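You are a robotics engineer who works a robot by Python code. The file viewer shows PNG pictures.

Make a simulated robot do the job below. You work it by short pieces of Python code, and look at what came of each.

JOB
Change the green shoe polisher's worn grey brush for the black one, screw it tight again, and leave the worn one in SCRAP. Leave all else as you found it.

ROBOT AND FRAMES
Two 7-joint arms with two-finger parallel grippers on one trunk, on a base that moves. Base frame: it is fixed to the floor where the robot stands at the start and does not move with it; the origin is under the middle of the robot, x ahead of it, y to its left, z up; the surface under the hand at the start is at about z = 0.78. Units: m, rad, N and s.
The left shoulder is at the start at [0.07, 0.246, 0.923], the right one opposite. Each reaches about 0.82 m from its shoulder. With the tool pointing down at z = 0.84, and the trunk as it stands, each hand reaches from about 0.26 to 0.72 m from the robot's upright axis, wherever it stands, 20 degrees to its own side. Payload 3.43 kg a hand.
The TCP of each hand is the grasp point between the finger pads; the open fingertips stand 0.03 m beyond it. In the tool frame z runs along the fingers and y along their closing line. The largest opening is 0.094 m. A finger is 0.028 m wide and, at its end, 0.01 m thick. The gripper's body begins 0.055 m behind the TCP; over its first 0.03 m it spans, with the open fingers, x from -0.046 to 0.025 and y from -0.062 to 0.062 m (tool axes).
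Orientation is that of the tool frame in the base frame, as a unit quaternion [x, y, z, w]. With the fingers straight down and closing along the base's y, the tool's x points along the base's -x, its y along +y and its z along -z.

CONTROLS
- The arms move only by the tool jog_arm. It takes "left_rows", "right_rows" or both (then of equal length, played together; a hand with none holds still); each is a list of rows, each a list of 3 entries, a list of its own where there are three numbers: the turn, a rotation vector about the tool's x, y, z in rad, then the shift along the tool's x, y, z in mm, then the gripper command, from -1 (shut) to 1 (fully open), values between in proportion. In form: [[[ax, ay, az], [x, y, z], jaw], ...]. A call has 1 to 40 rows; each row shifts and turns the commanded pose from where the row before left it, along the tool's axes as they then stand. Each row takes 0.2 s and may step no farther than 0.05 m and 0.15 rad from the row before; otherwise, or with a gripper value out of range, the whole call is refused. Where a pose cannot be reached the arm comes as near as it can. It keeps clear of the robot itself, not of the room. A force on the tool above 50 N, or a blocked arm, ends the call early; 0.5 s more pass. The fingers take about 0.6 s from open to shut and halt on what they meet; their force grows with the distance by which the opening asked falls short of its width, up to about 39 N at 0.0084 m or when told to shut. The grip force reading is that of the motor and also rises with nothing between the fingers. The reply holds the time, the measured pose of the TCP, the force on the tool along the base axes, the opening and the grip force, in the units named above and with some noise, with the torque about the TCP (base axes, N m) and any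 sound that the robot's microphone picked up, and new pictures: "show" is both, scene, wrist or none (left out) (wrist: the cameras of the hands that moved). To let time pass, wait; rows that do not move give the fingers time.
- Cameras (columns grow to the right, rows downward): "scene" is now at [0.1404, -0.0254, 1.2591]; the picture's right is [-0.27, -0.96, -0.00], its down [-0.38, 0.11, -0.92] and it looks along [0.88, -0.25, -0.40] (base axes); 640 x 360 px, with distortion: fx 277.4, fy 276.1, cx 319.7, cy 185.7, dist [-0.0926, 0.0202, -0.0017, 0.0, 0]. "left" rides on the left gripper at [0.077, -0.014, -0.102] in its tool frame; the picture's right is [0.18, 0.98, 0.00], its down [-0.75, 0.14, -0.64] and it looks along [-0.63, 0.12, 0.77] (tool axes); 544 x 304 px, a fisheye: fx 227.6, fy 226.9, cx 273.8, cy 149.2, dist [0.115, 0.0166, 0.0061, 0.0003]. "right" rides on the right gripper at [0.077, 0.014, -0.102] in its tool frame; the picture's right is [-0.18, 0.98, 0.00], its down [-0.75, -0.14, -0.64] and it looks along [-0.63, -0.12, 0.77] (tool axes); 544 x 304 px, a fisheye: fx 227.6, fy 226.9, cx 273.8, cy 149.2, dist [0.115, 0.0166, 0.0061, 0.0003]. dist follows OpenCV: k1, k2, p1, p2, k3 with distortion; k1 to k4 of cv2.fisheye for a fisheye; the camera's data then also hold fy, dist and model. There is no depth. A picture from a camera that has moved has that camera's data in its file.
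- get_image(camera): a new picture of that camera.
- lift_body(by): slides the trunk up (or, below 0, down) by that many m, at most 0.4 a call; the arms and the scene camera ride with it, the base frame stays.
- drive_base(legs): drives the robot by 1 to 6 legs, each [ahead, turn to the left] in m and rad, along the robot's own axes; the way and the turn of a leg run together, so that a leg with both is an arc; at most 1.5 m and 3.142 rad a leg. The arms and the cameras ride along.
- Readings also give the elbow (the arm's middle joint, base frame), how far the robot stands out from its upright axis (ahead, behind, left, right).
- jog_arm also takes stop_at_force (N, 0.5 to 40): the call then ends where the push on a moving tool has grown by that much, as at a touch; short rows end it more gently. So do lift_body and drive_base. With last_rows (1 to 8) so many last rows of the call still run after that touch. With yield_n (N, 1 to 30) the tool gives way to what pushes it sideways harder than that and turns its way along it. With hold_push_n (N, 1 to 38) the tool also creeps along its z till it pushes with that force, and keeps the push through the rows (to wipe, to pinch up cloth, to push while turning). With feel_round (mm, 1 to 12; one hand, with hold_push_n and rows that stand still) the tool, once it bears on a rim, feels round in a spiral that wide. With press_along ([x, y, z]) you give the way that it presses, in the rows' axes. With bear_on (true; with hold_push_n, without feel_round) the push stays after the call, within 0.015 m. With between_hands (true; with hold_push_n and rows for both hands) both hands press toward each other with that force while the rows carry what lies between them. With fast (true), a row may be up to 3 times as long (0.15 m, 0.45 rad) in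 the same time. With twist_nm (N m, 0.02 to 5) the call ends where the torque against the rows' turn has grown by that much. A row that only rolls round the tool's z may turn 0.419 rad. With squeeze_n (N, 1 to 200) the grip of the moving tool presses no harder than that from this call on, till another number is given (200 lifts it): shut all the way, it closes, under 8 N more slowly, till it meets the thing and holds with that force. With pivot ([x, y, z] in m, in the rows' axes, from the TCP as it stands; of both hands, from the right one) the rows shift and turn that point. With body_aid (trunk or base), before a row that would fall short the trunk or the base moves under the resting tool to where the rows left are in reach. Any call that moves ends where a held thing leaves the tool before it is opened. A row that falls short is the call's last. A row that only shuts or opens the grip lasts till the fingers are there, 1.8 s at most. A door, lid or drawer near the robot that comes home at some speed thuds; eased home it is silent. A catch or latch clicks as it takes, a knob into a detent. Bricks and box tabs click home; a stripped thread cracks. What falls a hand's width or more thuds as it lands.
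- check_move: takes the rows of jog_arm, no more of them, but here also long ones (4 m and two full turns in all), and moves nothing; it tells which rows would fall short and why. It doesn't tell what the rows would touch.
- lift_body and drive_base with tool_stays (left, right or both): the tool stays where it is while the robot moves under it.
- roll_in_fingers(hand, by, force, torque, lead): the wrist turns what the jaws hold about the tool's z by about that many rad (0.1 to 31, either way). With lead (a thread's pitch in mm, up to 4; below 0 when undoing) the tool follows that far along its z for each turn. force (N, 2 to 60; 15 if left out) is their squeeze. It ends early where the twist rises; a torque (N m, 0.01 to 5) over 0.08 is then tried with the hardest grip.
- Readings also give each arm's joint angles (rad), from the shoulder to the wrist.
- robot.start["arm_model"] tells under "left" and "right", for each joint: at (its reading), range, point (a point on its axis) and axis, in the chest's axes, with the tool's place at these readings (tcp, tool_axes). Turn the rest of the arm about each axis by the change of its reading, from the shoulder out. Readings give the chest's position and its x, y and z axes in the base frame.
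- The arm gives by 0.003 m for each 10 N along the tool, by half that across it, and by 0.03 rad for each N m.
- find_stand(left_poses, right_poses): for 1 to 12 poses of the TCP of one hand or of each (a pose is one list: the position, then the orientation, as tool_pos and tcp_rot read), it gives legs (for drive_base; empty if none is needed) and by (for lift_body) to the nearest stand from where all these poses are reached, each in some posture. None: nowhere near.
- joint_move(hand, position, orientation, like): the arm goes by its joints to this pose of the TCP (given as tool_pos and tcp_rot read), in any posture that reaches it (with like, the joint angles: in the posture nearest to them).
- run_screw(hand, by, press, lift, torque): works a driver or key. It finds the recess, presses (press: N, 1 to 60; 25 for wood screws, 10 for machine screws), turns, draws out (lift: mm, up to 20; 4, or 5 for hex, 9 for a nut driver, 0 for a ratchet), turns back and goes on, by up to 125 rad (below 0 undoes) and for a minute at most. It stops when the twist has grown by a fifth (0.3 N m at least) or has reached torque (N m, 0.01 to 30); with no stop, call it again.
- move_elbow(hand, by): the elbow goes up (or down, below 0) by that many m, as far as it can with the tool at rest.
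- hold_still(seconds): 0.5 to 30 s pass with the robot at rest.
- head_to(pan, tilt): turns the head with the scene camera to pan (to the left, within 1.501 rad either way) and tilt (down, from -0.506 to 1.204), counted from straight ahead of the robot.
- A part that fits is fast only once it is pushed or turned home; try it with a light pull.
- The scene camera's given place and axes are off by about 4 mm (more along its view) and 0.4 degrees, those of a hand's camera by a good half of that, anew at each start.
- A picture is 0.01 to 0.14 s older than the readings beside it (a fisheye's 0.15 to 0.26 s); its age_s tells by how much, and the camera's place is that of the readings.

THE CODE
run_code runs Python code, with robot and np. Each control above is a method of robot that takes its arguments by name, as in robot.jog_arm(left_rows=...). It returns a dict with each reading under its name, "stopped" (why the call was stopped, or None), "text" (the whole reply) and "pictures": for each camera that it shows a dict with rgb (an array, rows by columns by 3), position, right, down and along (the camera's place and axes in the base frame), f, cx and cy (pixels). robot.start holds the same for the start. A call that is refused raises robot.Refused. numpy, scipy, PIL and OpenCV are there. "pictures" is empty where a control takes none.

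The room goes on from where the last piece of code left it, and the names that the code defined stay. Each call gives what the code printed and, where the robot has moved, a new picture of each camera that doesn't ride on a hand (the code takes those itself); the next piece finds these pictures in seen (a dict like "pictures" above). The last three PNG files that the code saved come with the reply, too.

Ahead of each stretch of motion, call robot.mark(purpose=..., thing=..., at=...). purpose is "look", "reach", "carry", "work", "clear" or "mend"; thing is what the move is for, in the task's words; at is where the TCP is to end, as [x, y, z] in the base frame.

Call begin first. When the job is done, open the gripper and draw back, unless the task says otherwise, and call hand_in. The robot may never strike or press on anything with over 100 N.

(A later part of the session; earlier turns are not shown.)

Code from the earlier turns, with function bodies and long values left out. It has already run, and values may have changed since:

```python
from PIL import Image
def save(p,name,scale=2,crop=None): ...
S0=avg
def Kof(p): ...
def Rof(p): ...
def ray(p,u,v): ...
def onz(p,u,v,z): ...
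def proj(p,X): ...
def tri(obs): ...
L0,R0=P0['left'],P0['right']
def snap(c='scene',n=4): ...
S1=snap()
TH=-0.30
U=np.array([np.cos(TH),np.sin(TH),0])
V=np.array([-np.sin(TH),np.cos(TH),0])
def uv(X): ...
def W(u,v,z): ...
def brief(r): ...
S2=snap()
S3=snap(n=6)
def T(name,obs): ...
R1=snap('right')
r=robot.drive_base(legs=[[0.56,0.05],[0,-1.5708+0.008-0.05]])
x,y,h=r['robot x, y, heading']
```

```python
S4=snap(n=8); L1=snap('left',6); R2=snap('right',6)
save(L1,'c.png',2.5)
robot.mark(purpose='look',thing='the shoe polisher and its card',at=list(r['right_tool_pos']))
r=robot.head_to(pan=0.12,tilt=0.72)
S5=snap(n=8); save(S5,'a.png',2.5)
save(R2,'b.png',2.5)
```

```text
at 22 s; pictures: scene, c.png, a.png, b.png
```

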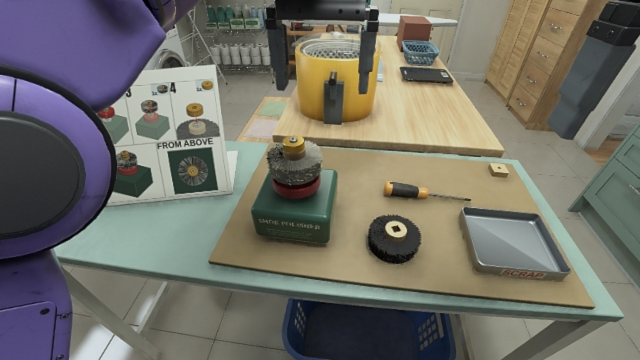

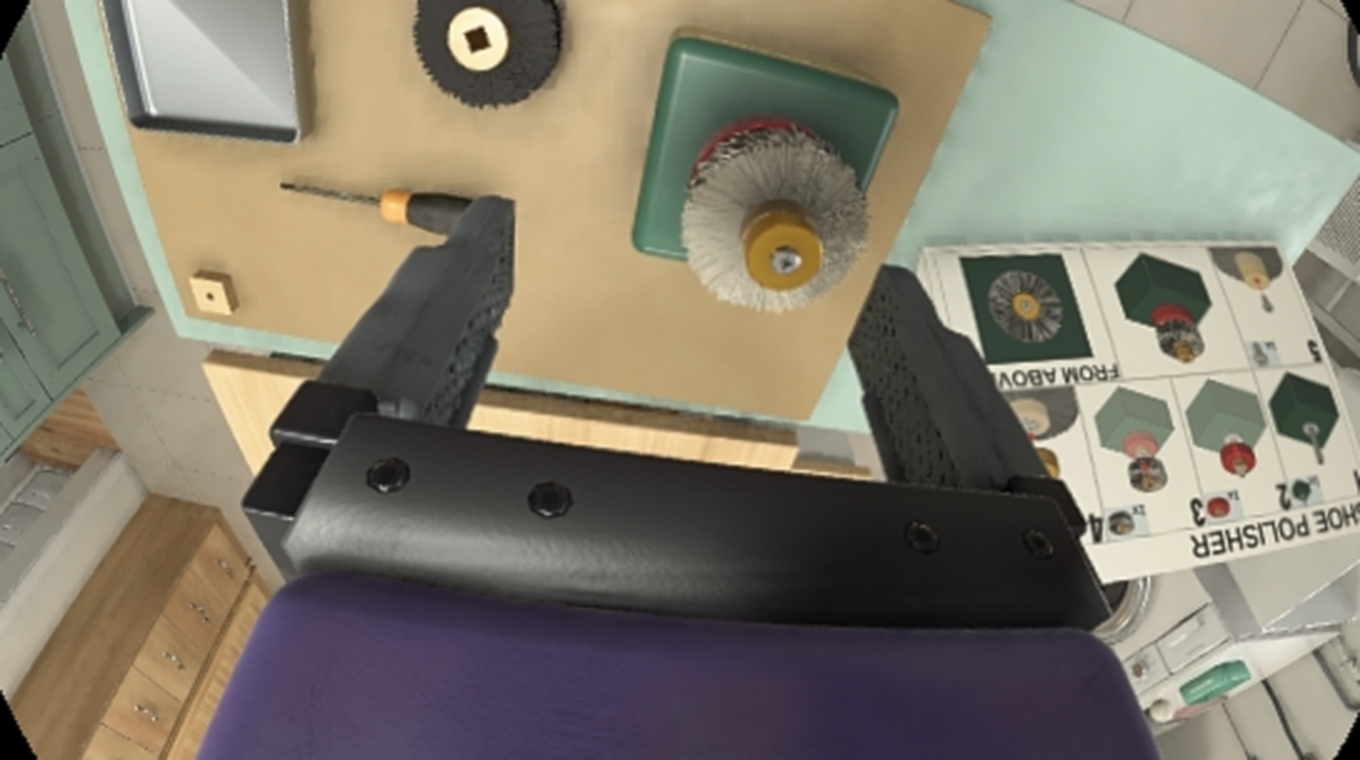

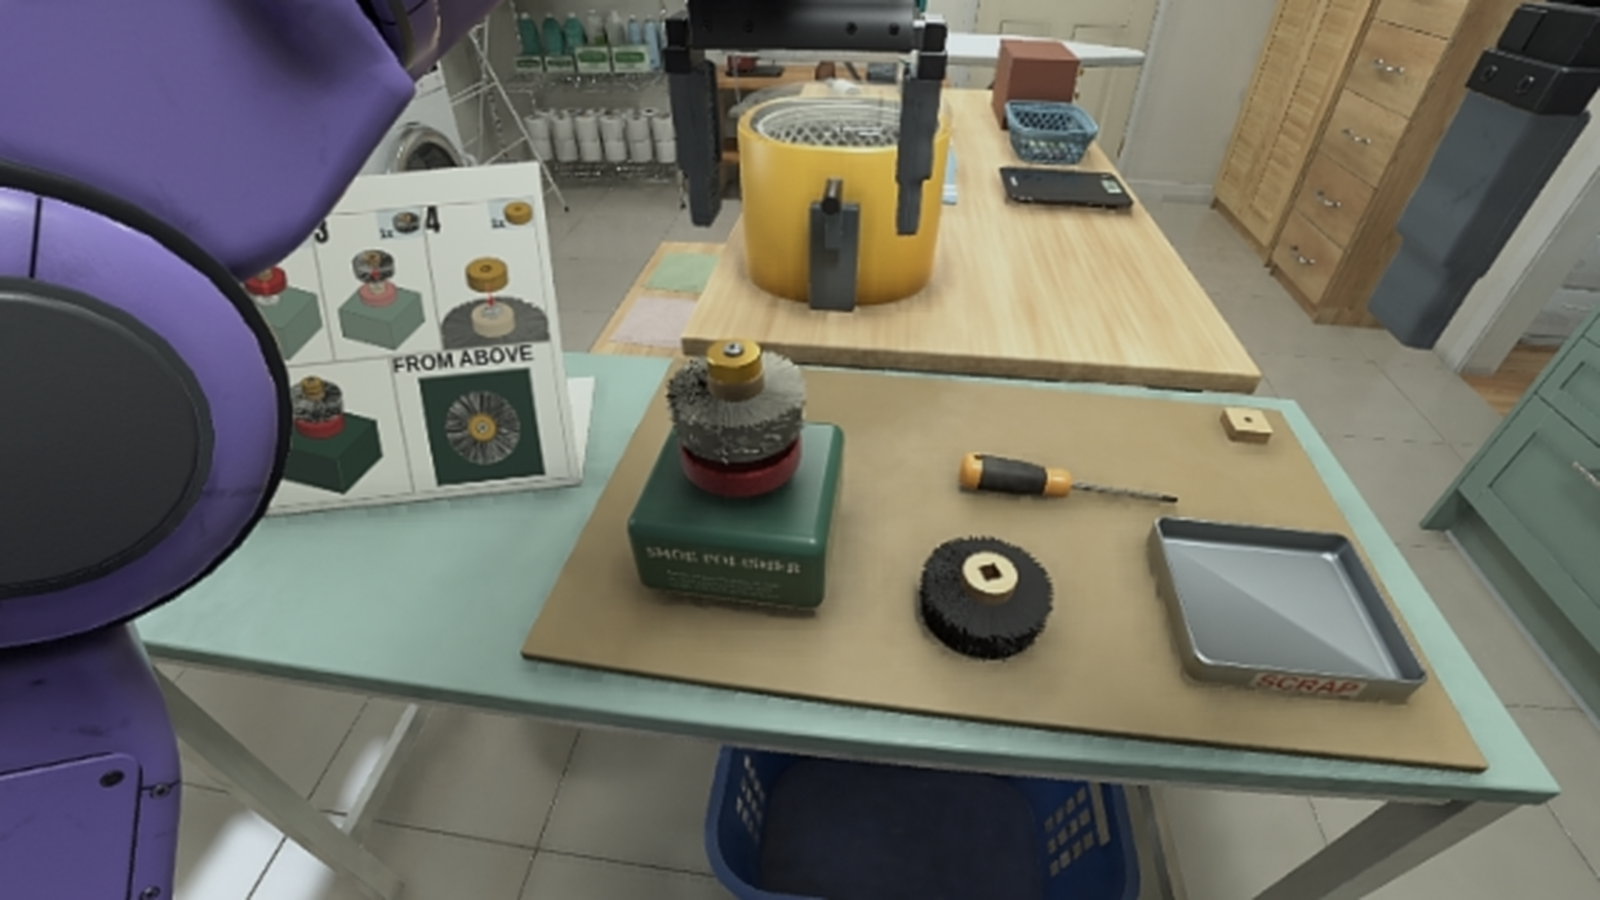

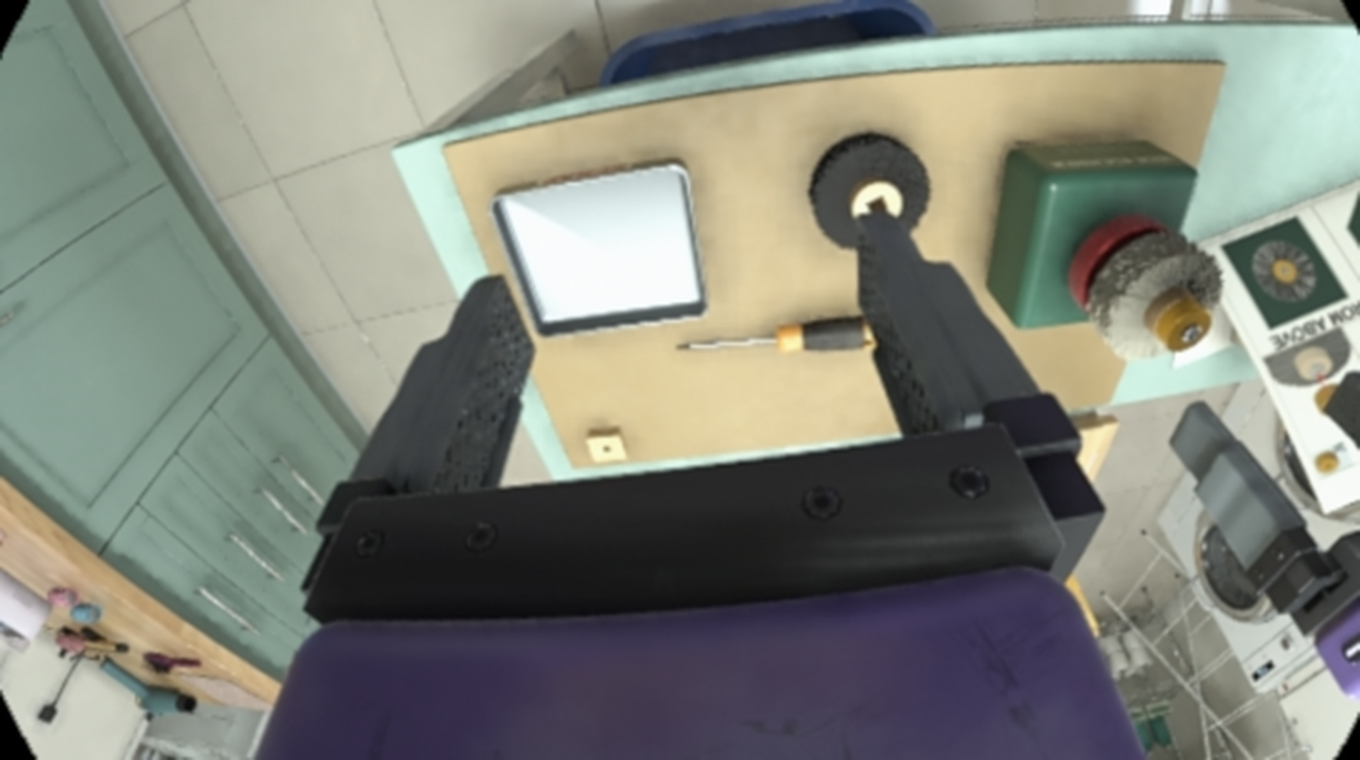

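```python
S5=snap(n=12); L1=snap('left',12)
save(S5,'a.png',10,(245,128,345,250))
im=Image.fromarray(L1['rgb'].astype(np.uint8)).crop((360,90,544,240)).rotate(180).resize((184*8,150*8),Image.LANCZOS); im.save('b.png')
save(L1,'c.png',10,(250,10,365,130))
```

```text
at 22 s; pictures: a.png, b.png, c.png
```

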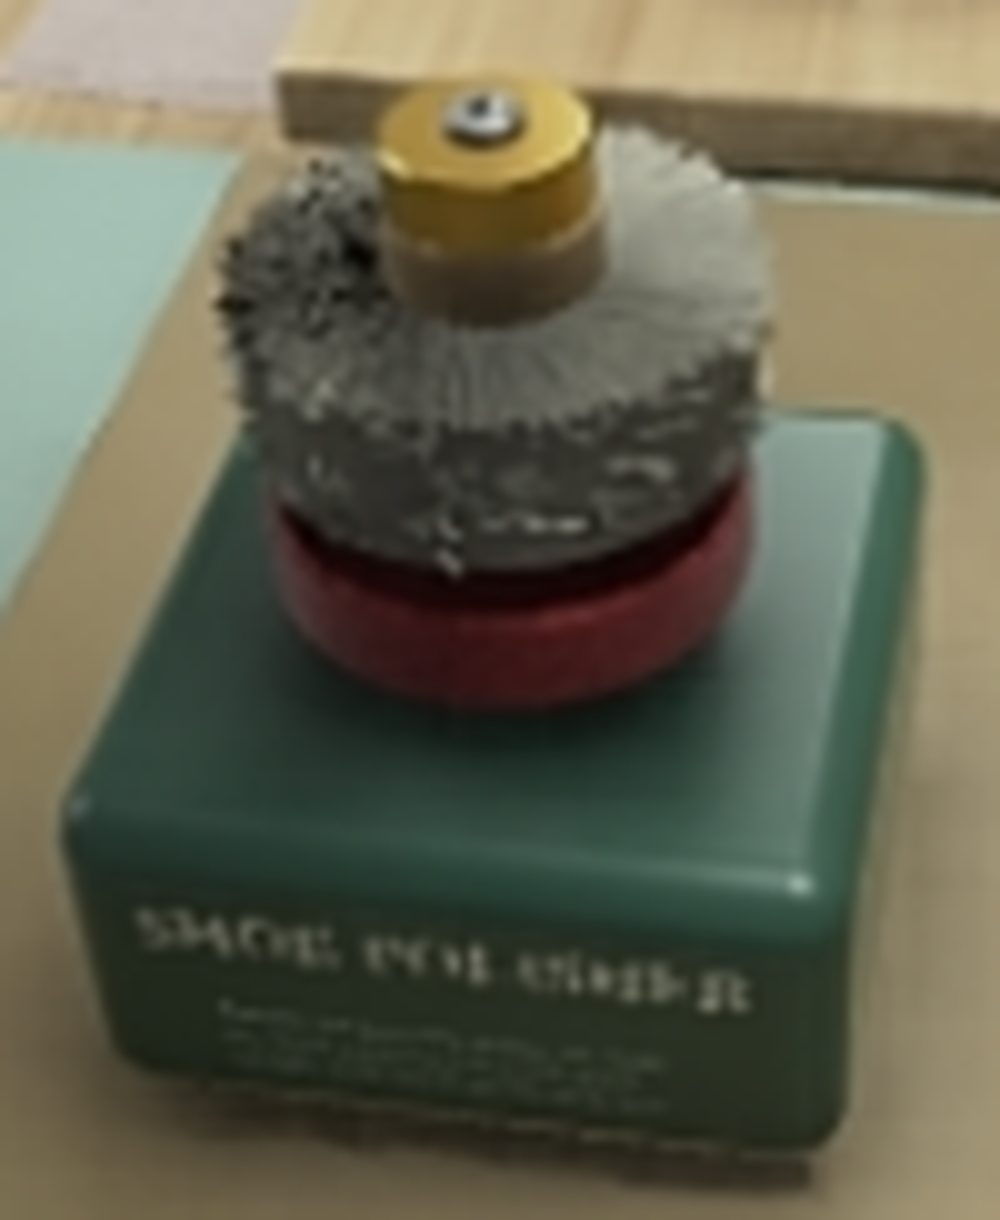

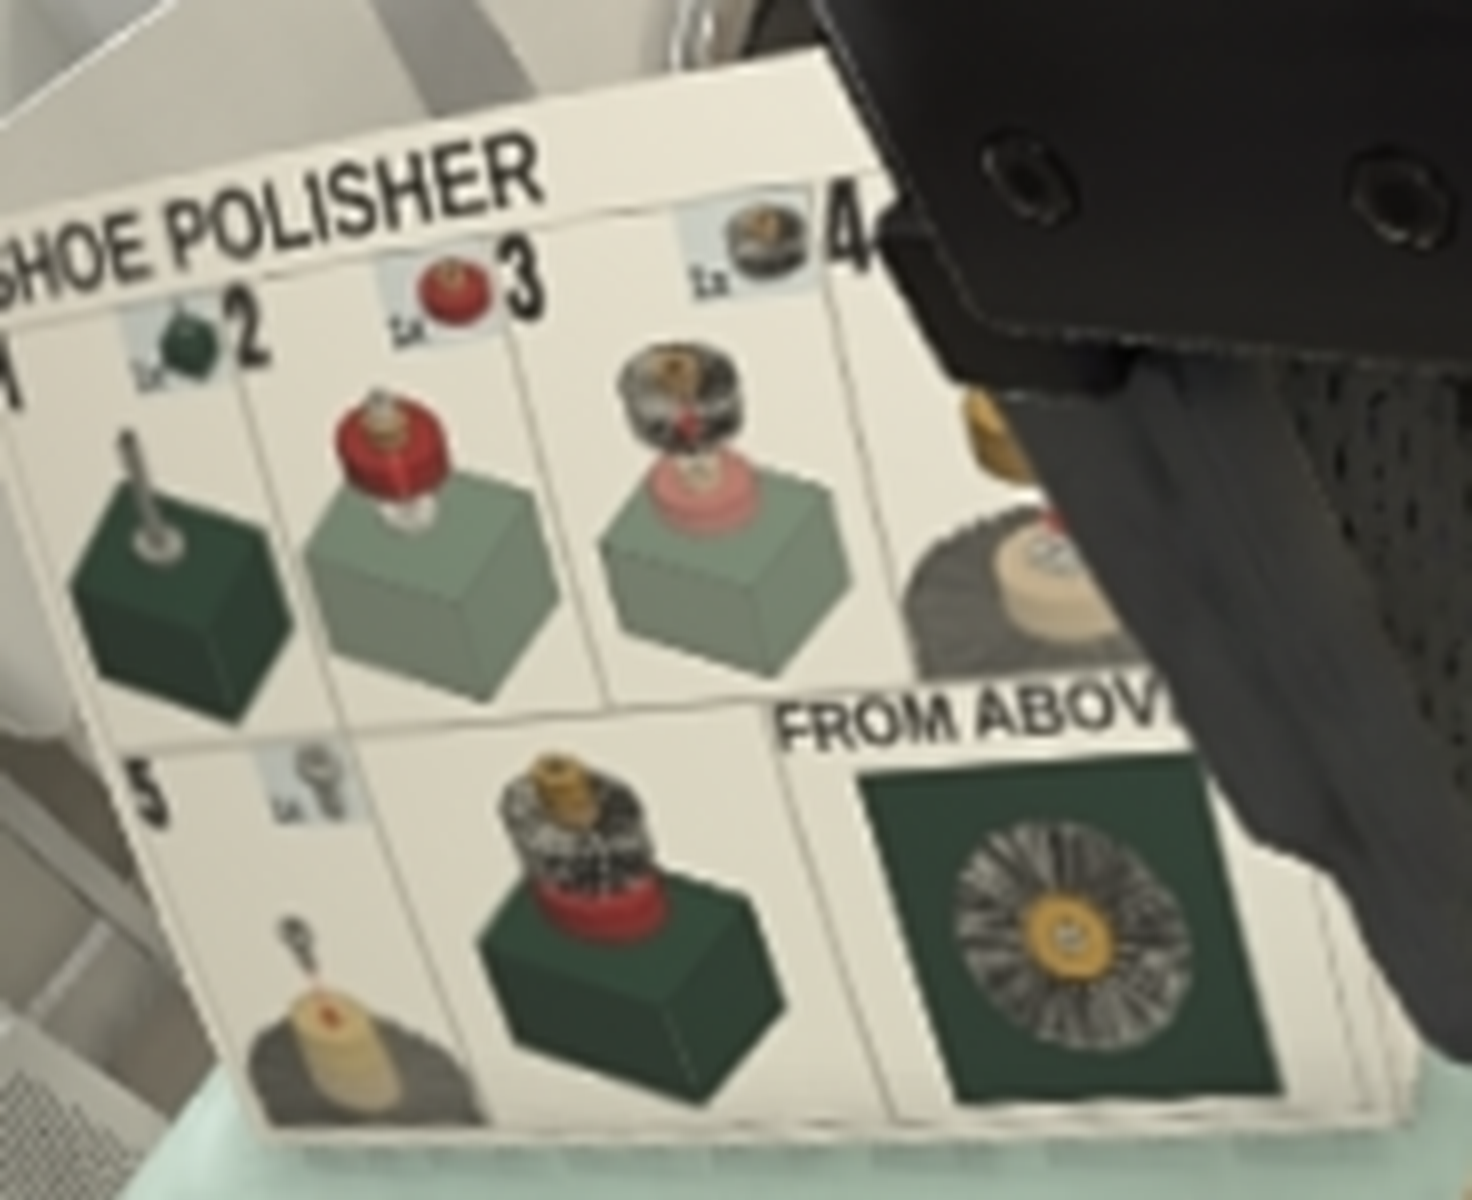

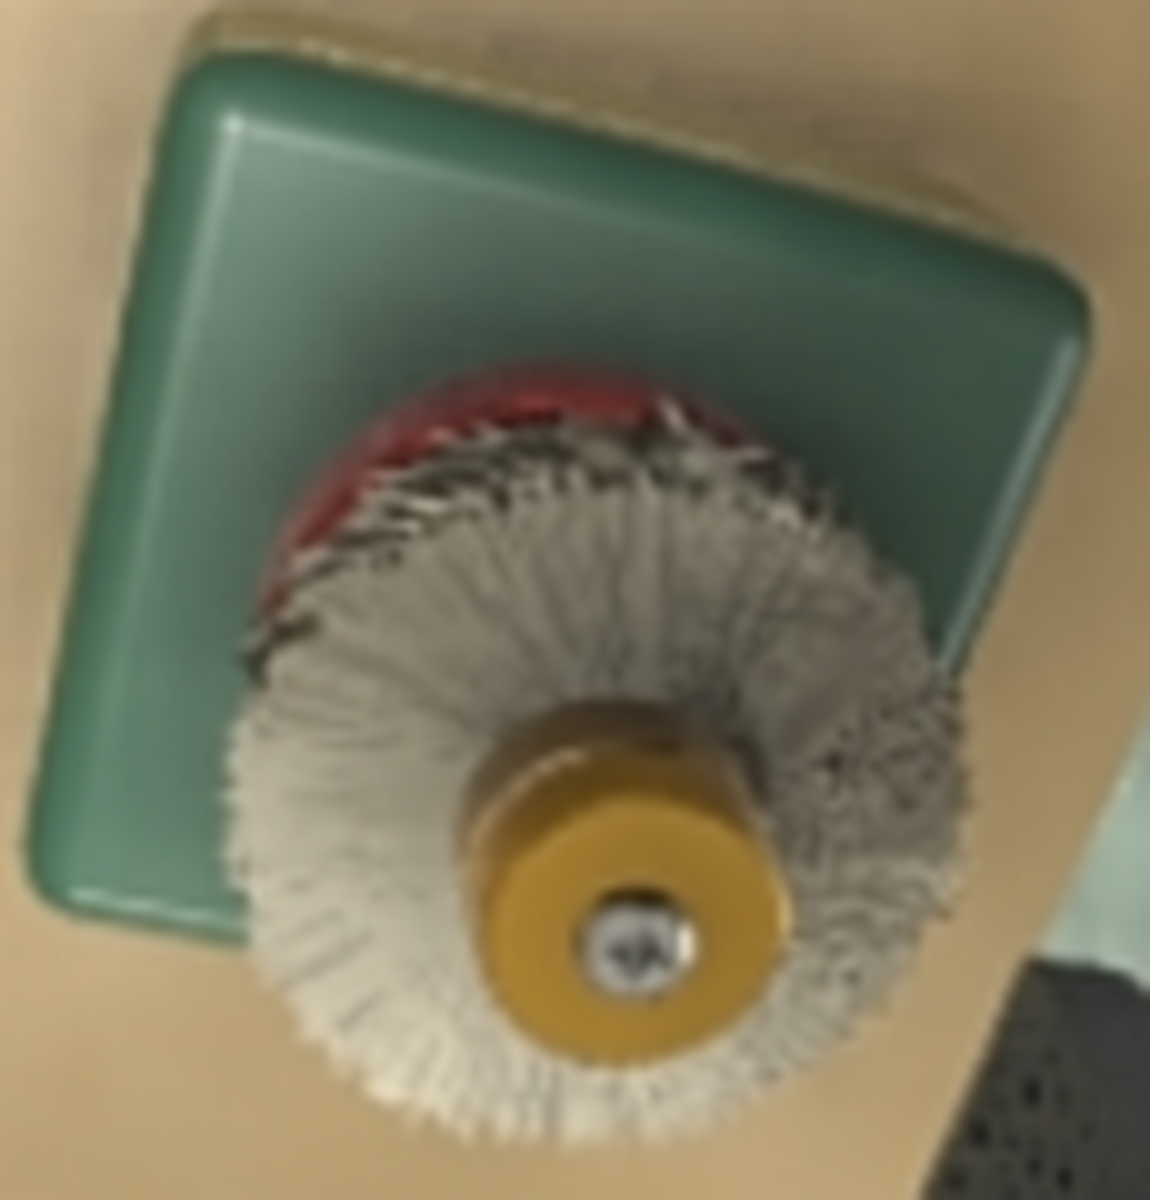

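```python
from PIL import ImageDraw
def view(p,X,half=20,scale=14,curves=None,pts=None,halfy=None,grid=True,gamma=1.0):
    c=proj(p,X)[0] if len(X)==3 else X
    halfy=halfy or half
    x0=int(round(c[0]))-half;y0=int(round(c[1]))-halfy
    rgb=255*(np.clip(p['rgb'],0,255)/255.)**gamma
    im=Image.fromarray(rgb.astype(np.uint8)).crop((x0,y0,x0+2*half,y0+2*halfy)).resize((2*half*scale,2*halfy*scale),Image.BICUBIC)
    d=ImageDraw.Draw(im)
    f=lambda q:((q[0]-x0+.5)*scale,(q[1]-y0+.5)*scale)
    if grid:
        st=5 if scale>=10 else (10 if scale>=5 else 20)
        for x in range(x0,x0+2*half):
            if x%st==0: d.line([f((x,y0-.5)),(f((x,y0))[0],8)],fill=(255,255,0)); d.text((f((x,y0))[0]-8,9),str(x),fill=(255,255,0))
        for y in range(y0,y0+2*halfy):
            if y%st==0: d.line([f((x0-.5,y)),(8,f((x0,y))[1])],fill=(255,255,0)); d.text((10,f((x0,y))[1]-5),str(y),fill=(255,255,0))
    cols=[(255,0,0),(0,255,255),(0,255,0),(255,0,255),(255,255,0),(0,128,255)]
    for i,cv in enumerate(curves or []):
        q=proj(p,cv)
        for a in q:
            a=f(a); d.ellipse([a[0]-1,a[1]-1,a[0]+1,a[1]+1],fill=cols[i%6])
    for a in (proj(p,pts) if pts is not None else []):
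        a=f(a); d.line([a[0]-6,a[1],a[0]+6,a[1]],fill=(255,0,0)); d.line([a[0],a[1]-6,a[0],a[1]+6],fill=(255,0,0))
    return im
def sheet(ims,name,cols=None):
    cols=cols or len(ims); w=max(i.width for i in ims);h=max(i.height for i in ims)
    S=Image.new('RGB',(w*cols,h*((len(ims)+cols-1)//cols)))
    for k,i in enumerate(ims): S.paste(i,((k%cols)*w,(k//cols)*h))
    S.save(name)
def circ(C,r,n=48,a=None,b=None):
    a=U if a is None else a; b=V if b is None else b
    t=np.linspace(0,2*np.pi,n,endpoint=False); return C+r*(np.outer(np.cos(t),a)+np.outer(np.sin(t),b))
R2=snap('right',12)
sc=W(.957,.064,.968)
sheet([view(p,sc,22,14) for p in [S4,S5,L1,R2]],'a.png',2)
bb=W(.762,.115,.83)
sheet([view(p,bb,20,14) for p in [S4,S5,L1,R2]],'b.png',2)
sd=W(.68,-.03,.795)
sheet([view(p,sd,55,12,halfy=16) for p in [S4,S5,L1,R2]],'c.png',1)
```

```text
at 22 s; pictures: a.png, b.png, c.png
```

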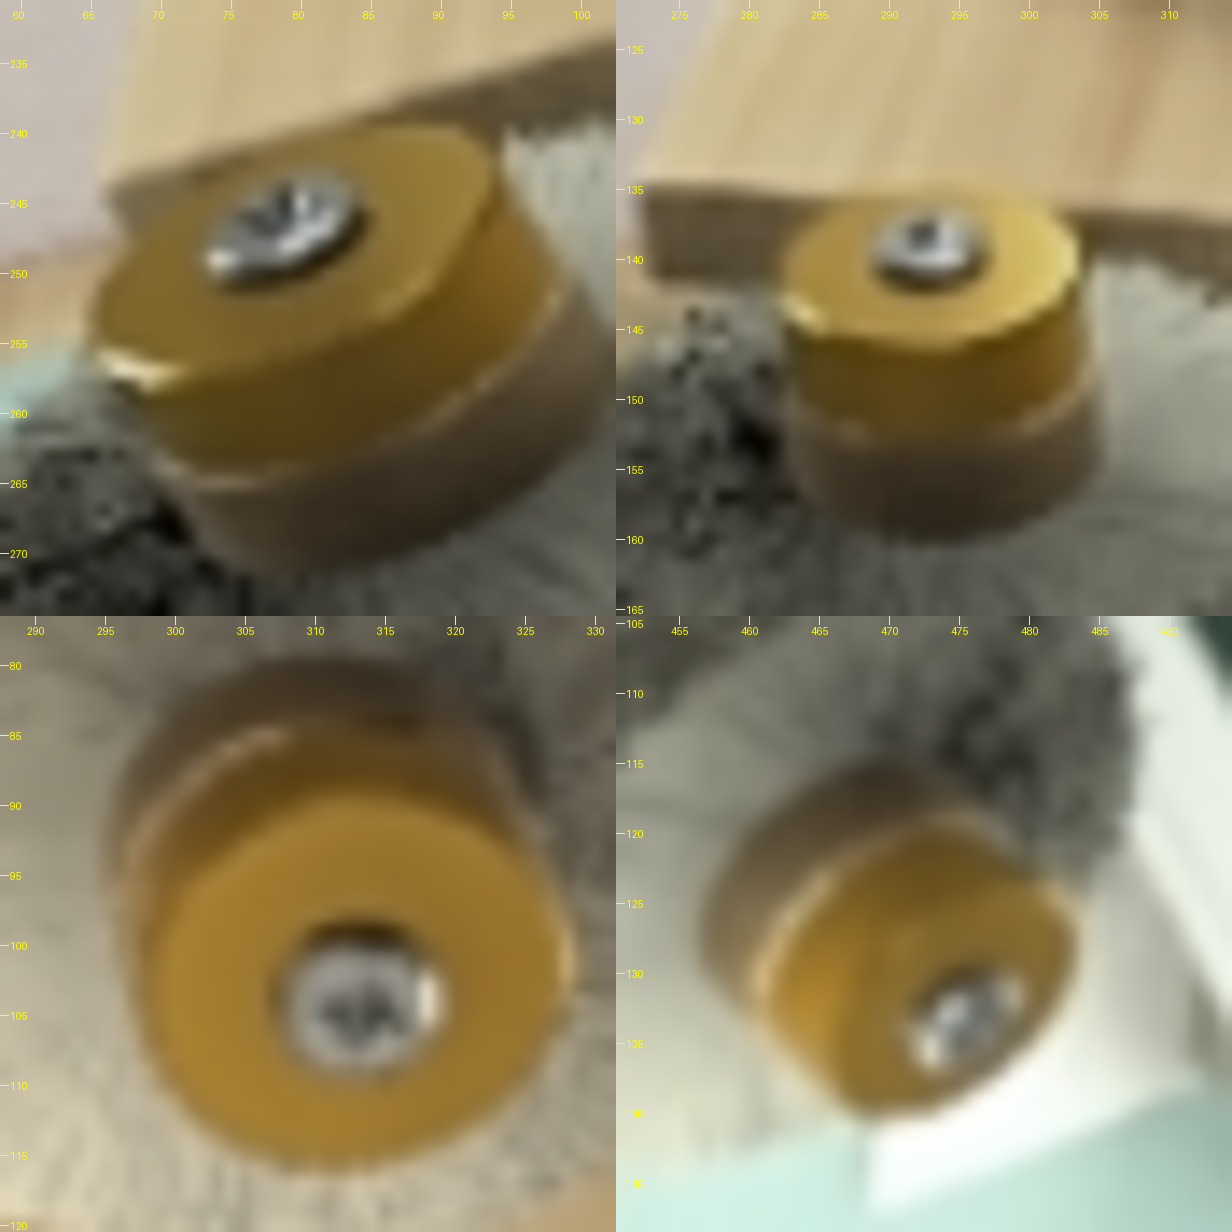

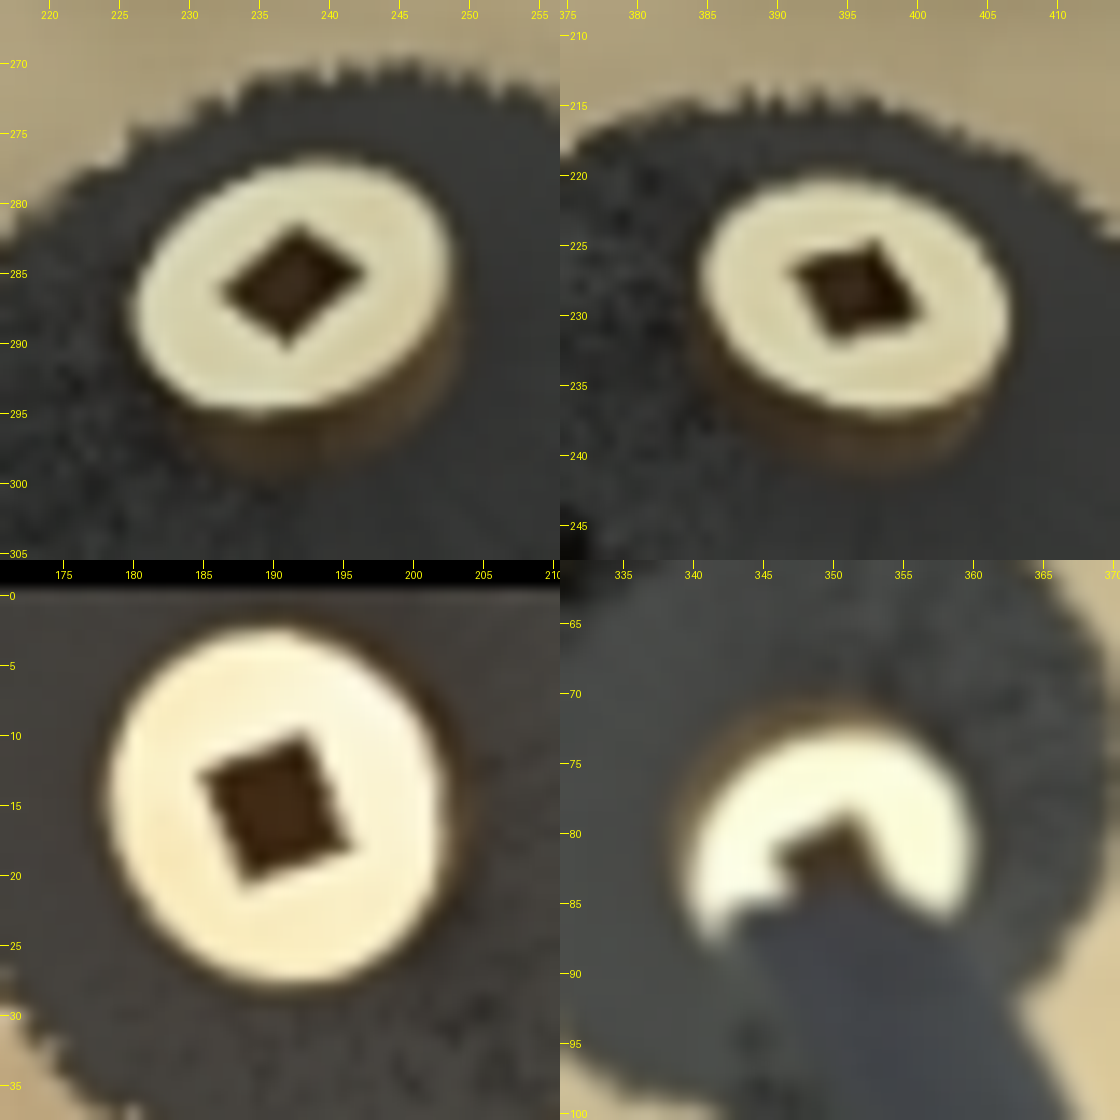

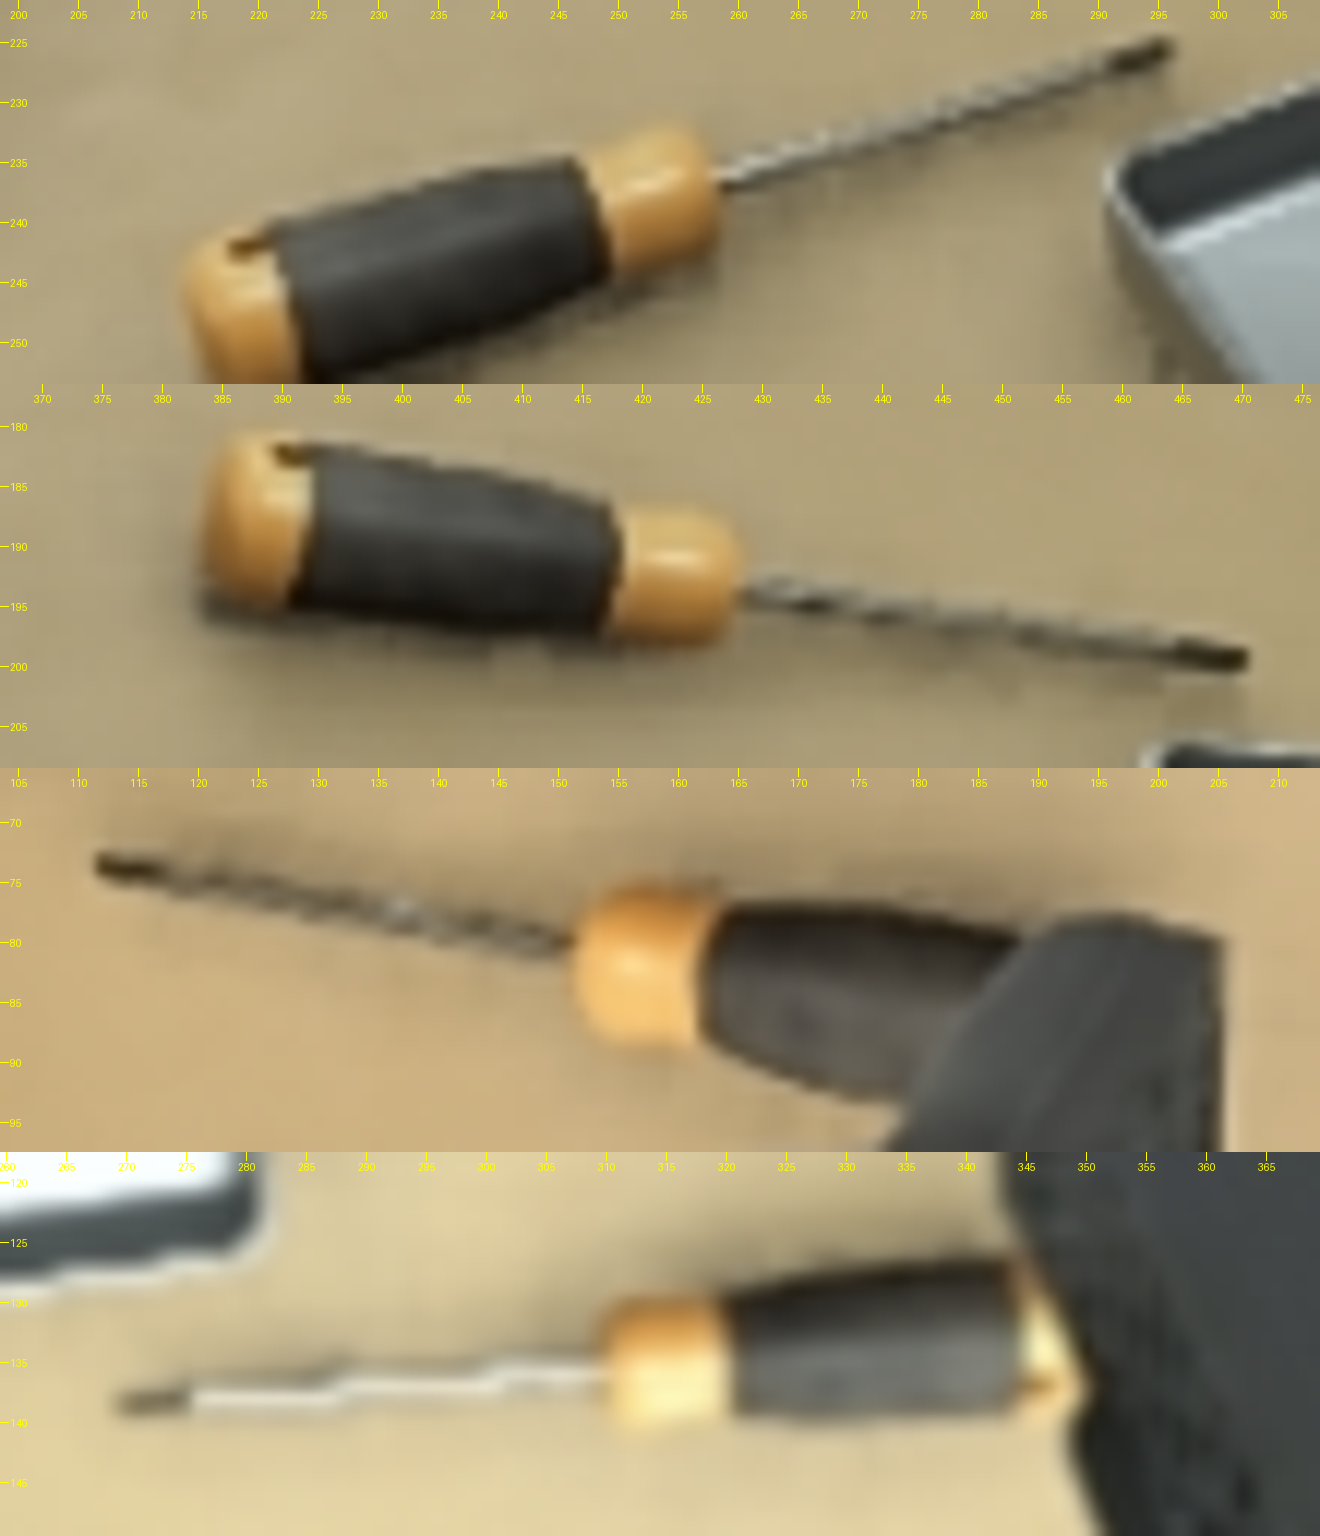

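```python
OBS={}
OBS['screw']=[(S4,78.5,245.7),(S5,292.6,138.3),(L1,313.3,104.7),(R2,475.8,133.8)]
OBS['bA']=[(S4,232.0,286.3),(S5,390.6,226.6),(L1,195.9,18.1)]
OBS['bB']=[(S4,237.7,281.3),(S5,397.1,224.5),(L1,188.0,20.8)]
OBS['bC']=[(S4,242.8,285.0),(S5,400.7,230.2),(L1,184.4,12.8),(R2,345.1,81.1)]
OBS['bD']=[(S4,237.0,290.5),(S5,394.3,232.4),(L1,192.3,9.7),(R2,351.5,78.0)]
OBS['tip']=[(S4,296.3,225.4),(S5,470.7,199.4),(L1,111.3,73.4),(R2,269.0,138.5)]
OBS['neck']=[(S4,258.0,236.7),(S5,428.0,193.8),(L1,151.3,80.2),(R2,309.6,135.6)]
PT={k:T(k,o) for k,o in OBS.items()}
print('butt',uv(onz(S5,383.3,187.8,.795)),uv(onz(S4,214.5,249,.795)))
pts=[W(.46,-.15,.797),W(1.10,.20,.783),W(.39,.20,.783),W(.39,-.2,.783),W(.35,.225,.78),W(1.17,-.14,1.035)]
sheet([view(p,x,12,10) for p in [S4,S5,L1,R2] for x in pts],'a.png',6)
```

```text
screw [0.9584 0.0601 0.9782] [array([-1.1,  0.3]), array([-0.3, -0.4]), array([-2.3,  1.3]), array([ 0.3, -1.4])]
bA [0.771  0.1163 0.835 ] [array([-0. ,  0.4]), array([ 0.1, -0.2]), array([-0.1,  0. ])]
bB [0.7584 0.1107 0.8358] [array([-0. ,  0.1]), array([ 0.3, -0.1]), array([0.2, 0. ])]
bC [0.7507 0.1198 0.831 ] [array([ 0.9, -0.2]), array([ 0.7, -0.1]), array([0.3, 1.6]), array([ 1. , -1.2])]
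bD [0.7636 0.1257 0.8308] [array([ 1. , -0.3]), array([ 0.4, -0.4]), array([0.1, 1.8]), array([ 0.8, -1.7])]
tip [ 0.5655 -0.0241  0.7918] [array([ 0.9, -0.5]), array([0.7, 0. ]), array([0.7, 0.8]), array([ 0.9, -0.8])]
neck [ 0.667  -0.0265  0.7994] [array([ 1. , -0.7]), array([ 0.7, -0.7]), array([1.3, 0.8]), array([ 0.4, -1.4])]
butt [ 0.7708 -0.038   0.795 ] [ 0.7705 -0.0425  0.795 ]
at 22 s; pictures: a.png
```

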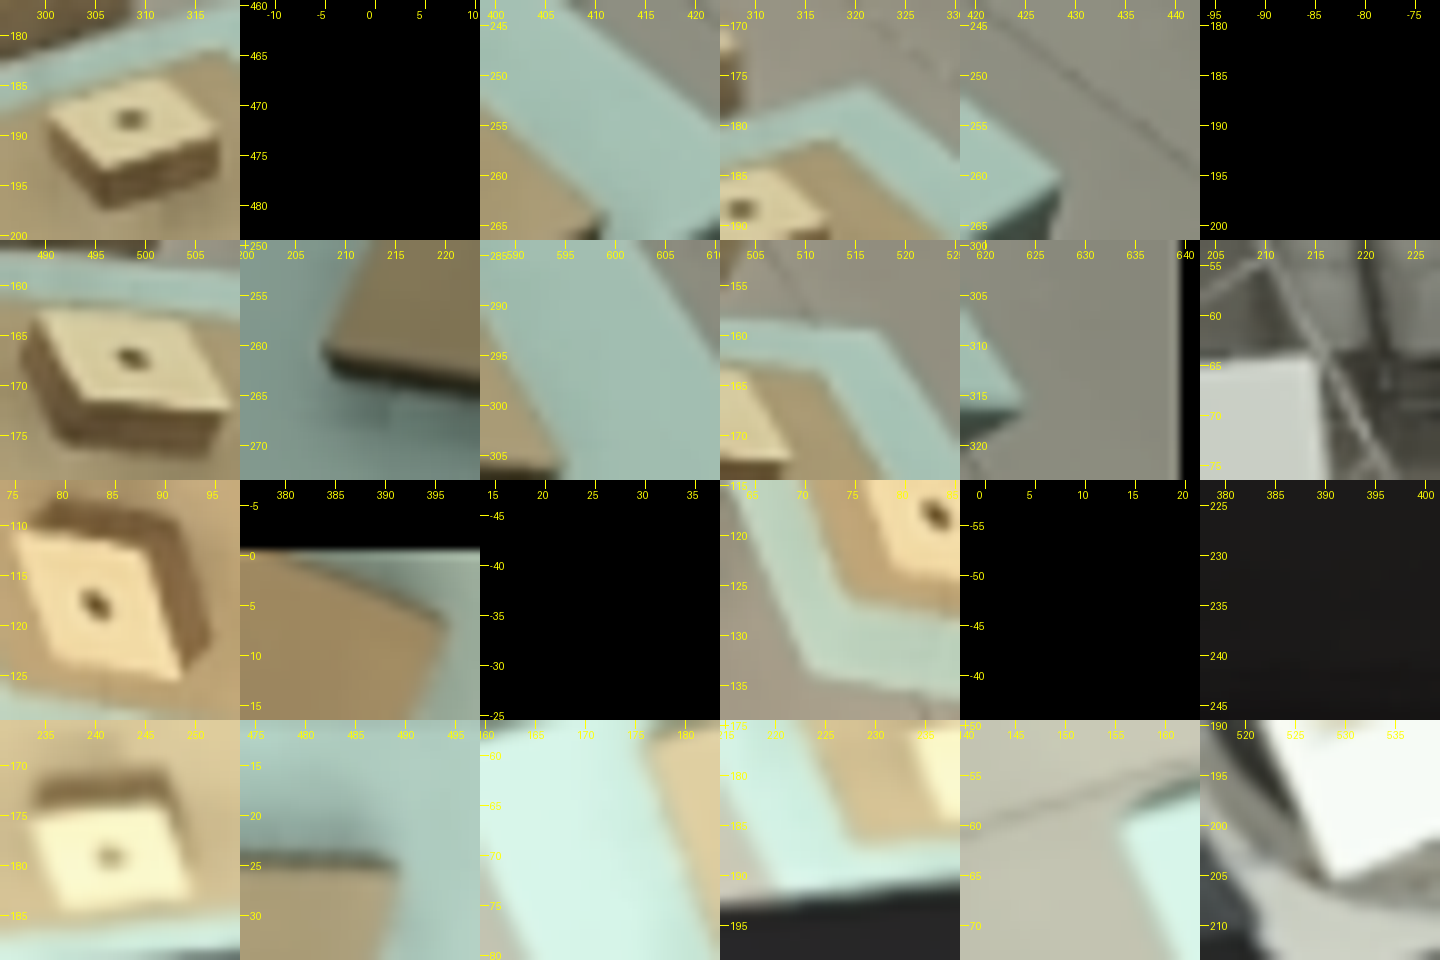

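```python
OBS['hole']=[(S4,303.1,188.4),(S5,498.7,167.3),(L1,83.1,118.0),(R2,241.5,179.2)]
OBS['hole'][0]=(S4,308.6,188.4)
print(proj(S4,W(.46,-.15,.797)))
OBS['matNL']=[(S5,207.5,260.3),(L1,396.6,7.0),(R2,489.3,25.6)]
OBS['matNR']=[(S4,411.3,263.8),(S5,595.2,306.0),(R2,176.3,58.5)]
OBS['matFR']=[(S4,317.5,181.0),(S5,511.6,163.5),(L1,74.4,126.3),(R2,228.0,187.0)]
OBS['tabFR']=[(S4,320.7,175.8),(S5,517.0,159.3),(L1,70.8,133.8),(R2,220.3,192.0)]
OBS['tabNR']=[(S4,428.0,260.3),(S5,623.9,316.2),(R2,155.3,60.0)]
PT={k:T(k,o) for k,o in OBS.items()}
names=['screw','bA','tip','hole','matNL','matNR','matFR','tabNR']
views=dict(S0=S0,S1=S1,S3=S3,L0=L0,R0=R0,R1=R1)
ims=[]
for vn,p in views.items():
    for n in names:
        q=proj(p,PT[n])[0];h,w=p['rgb'].shape[:2]
        if 2<q[0]<w-2 and 2<q[1]<h-2 and (PT[n]-p['position'])@p['along']>0:
            im=view(p,PT[n],10,12); ImageDraw.Draw(im).text((100,220),vn+' '+n,fill=(255,0,0)); ims.append(im)
print(len(ims))
sheet(ims[:16],'a.png',4); sheet(ims[16:],'b.png',4)
```

```text
[[308.4868 189.2083]]
screw [0.9584 0.0601 0.9782] [array([-1.1,  0.3]), array([-0.3, -0.4]), array([-2.3,  1.3]), array([ 0.3, -1.4])]
bA [0.771  0.1163 0.835 ] [array([-0. ,  0.4]), array([ 0.1, -0.2]), array([-0.1,  0. ])]
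bB [0.7584 0.1107 0.8358] [array([-0. ,  0.1]), array([ 0.3, -0.1]), array([0.2, 0. ])]
bC [0.7507 0.1198 0.831 ] [array([ 0.9, -0.2]), array([ 0.7, -0.1]), array([0.3, 1.6]), array([ 1. , -1.2])]
bD [0.7636 0.1257 0.8308] [array([ 1. , -0.3]), array([ 0.4, -0.4]), array([0.1, 1.8]), array([ 0.8, -1.7])]
tip [ 0.5655 -0.0241  0.7918] [array([ 0.9, -0.5]), array([0.7, 0. ]), array([0.7, 0.8]), array([ 0.9, -0.8])]
neck [ 0.667  -0.0265  0.7994] [array([ 1. , -0.7]), array([ 0.7, -0.7]), array([1.3, 0.8]), array([ 0.4, -1.4])]
hole [ 0.4571 -0.1494  0.8014] [array([ 0.8, -0.6]), array([ 0.9, -0.1]), array([1.1, 0.3]), array([ 0.7, -0.6])]
matNL [1.1108 0.1984 0.7852] [array([-1. , -0.6]), array([-2.9,  1.2]), array([ 1.3, -1.7])]
matNR [0.4088 0.2188 0.7813] [array([ 0.3, -0.1]), array([-0.7, -0.3]), array([-0. , -0.1])]
matFR [ 0.3968 -0.196   0.7846] [array([ 0.8, -0.4]), array([ 0.5, -0. ]), array([0.6, 0.2]), array([ 0.8, -0.2])]
tabFR [ 0.3558 -0.2382  0.7705] [array([ 1.3, -0.1]), array([0.9, 0.6]), array([ 0.7, -0.1]), array([1.6, 0.9])]
tabNR [0.3514 0.2249 0.7648] [array([ 1.2, -0.2]), array([-1.3, -0.6]), array([0.5, 0. ])]
34
at 22 s; pictures: a.png, b.png
```

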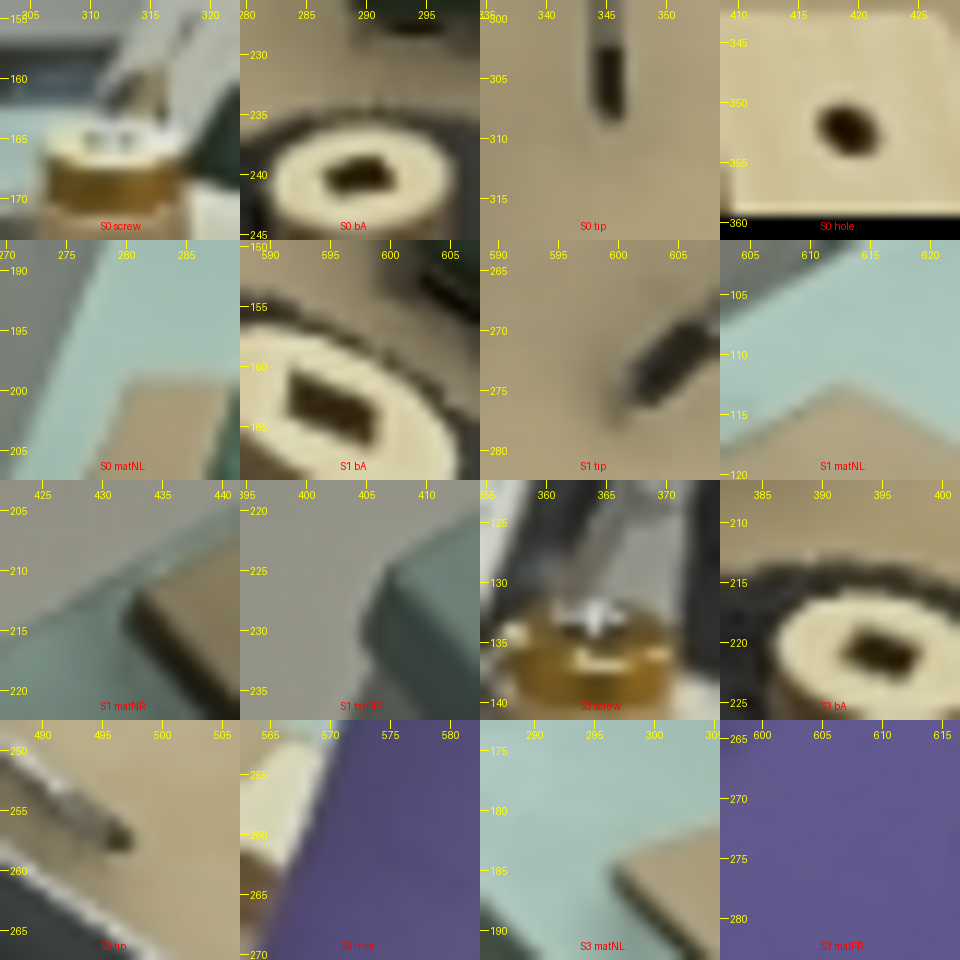

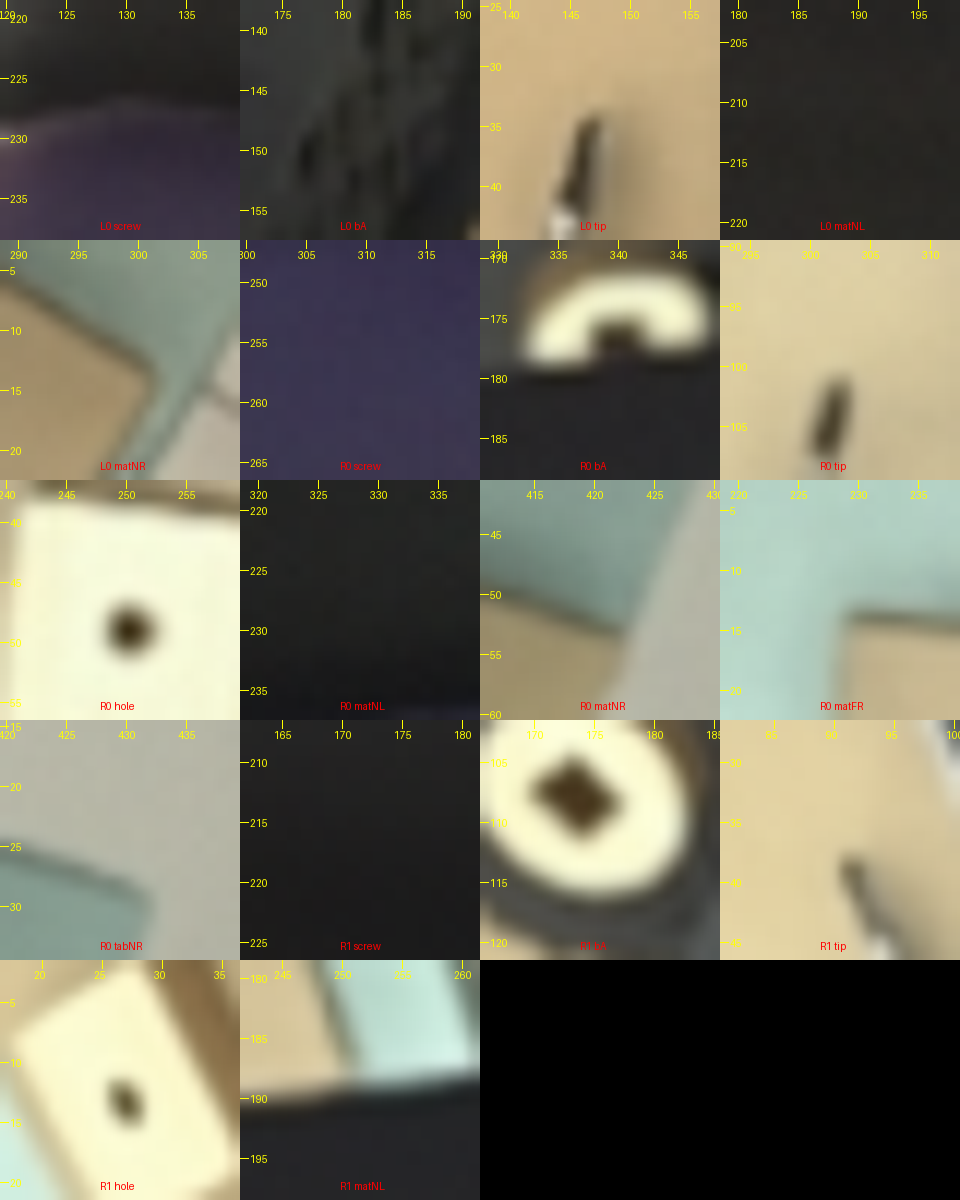

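```python
OBS['screw']+=[(S0,311.7,164.4),(S3,364.0,132.3)]
OBS['bA']+=[(S0,291.6,238.2),(S1,599.2,163.4),(S3,393.2,218.3),(R1,174.2,111.8)]
OBS['bB']+=[(S0,292.7,241.2),(S1,598.6,167.1),(S3,398.6,220.6),(R1,169.3,107.4)]
OBS['bC']+=[(S0,287.0,242.1),(S1,591.2,163.9),(S3,396.7,223.5),(R1,173.0,104.0)]
OBS['bD']+=[(S0,286.0,239.0),(S1,591.6,160.1),(S3,391.2,221.1),(R1,177.8,108.4)]
OBS['tip']+=[(S0,345.3,308.8),(S1,601.5,275.9),(S3,497.6,258.1),(L0,146.8,34.1),(R0,302.6,100.9),(R1,91.2,37.7)]
OBS['hole']+=[(S0,419.1,352.4),(R0,250.3,49.0),(R1,27.0,13.3)]
OBS['matNL']+=[(S0,279.9,199.0),(S1,612.8,112.4),(S3,296.4,184.5)]
OBS['matNR']+=[(S1,432.8,211.6),(L0,301.9,13.8),(R0,422.8,53.6)]
OBS['matFR']+=[(R0,229.0,14.0)]
OBS['tabNR']+=[(S1,406.8,224.6),(R0,432.3,29.3)]
ims=[]
for p,qs in [(L1,[(388,474),(550,499),(922,537),(1039,543),(513,200),(884,266)]),(R2,[(370,543),(480,536),(821,502),(968,481),(500,277),(858,217)])]:
    for q in qs: ims.append(view(p,np.array(q)/2.5,12,10,gamma=.6))
sheet(ims,'a.png',6)
```

```text
at 22 s; pictures: a.png
```

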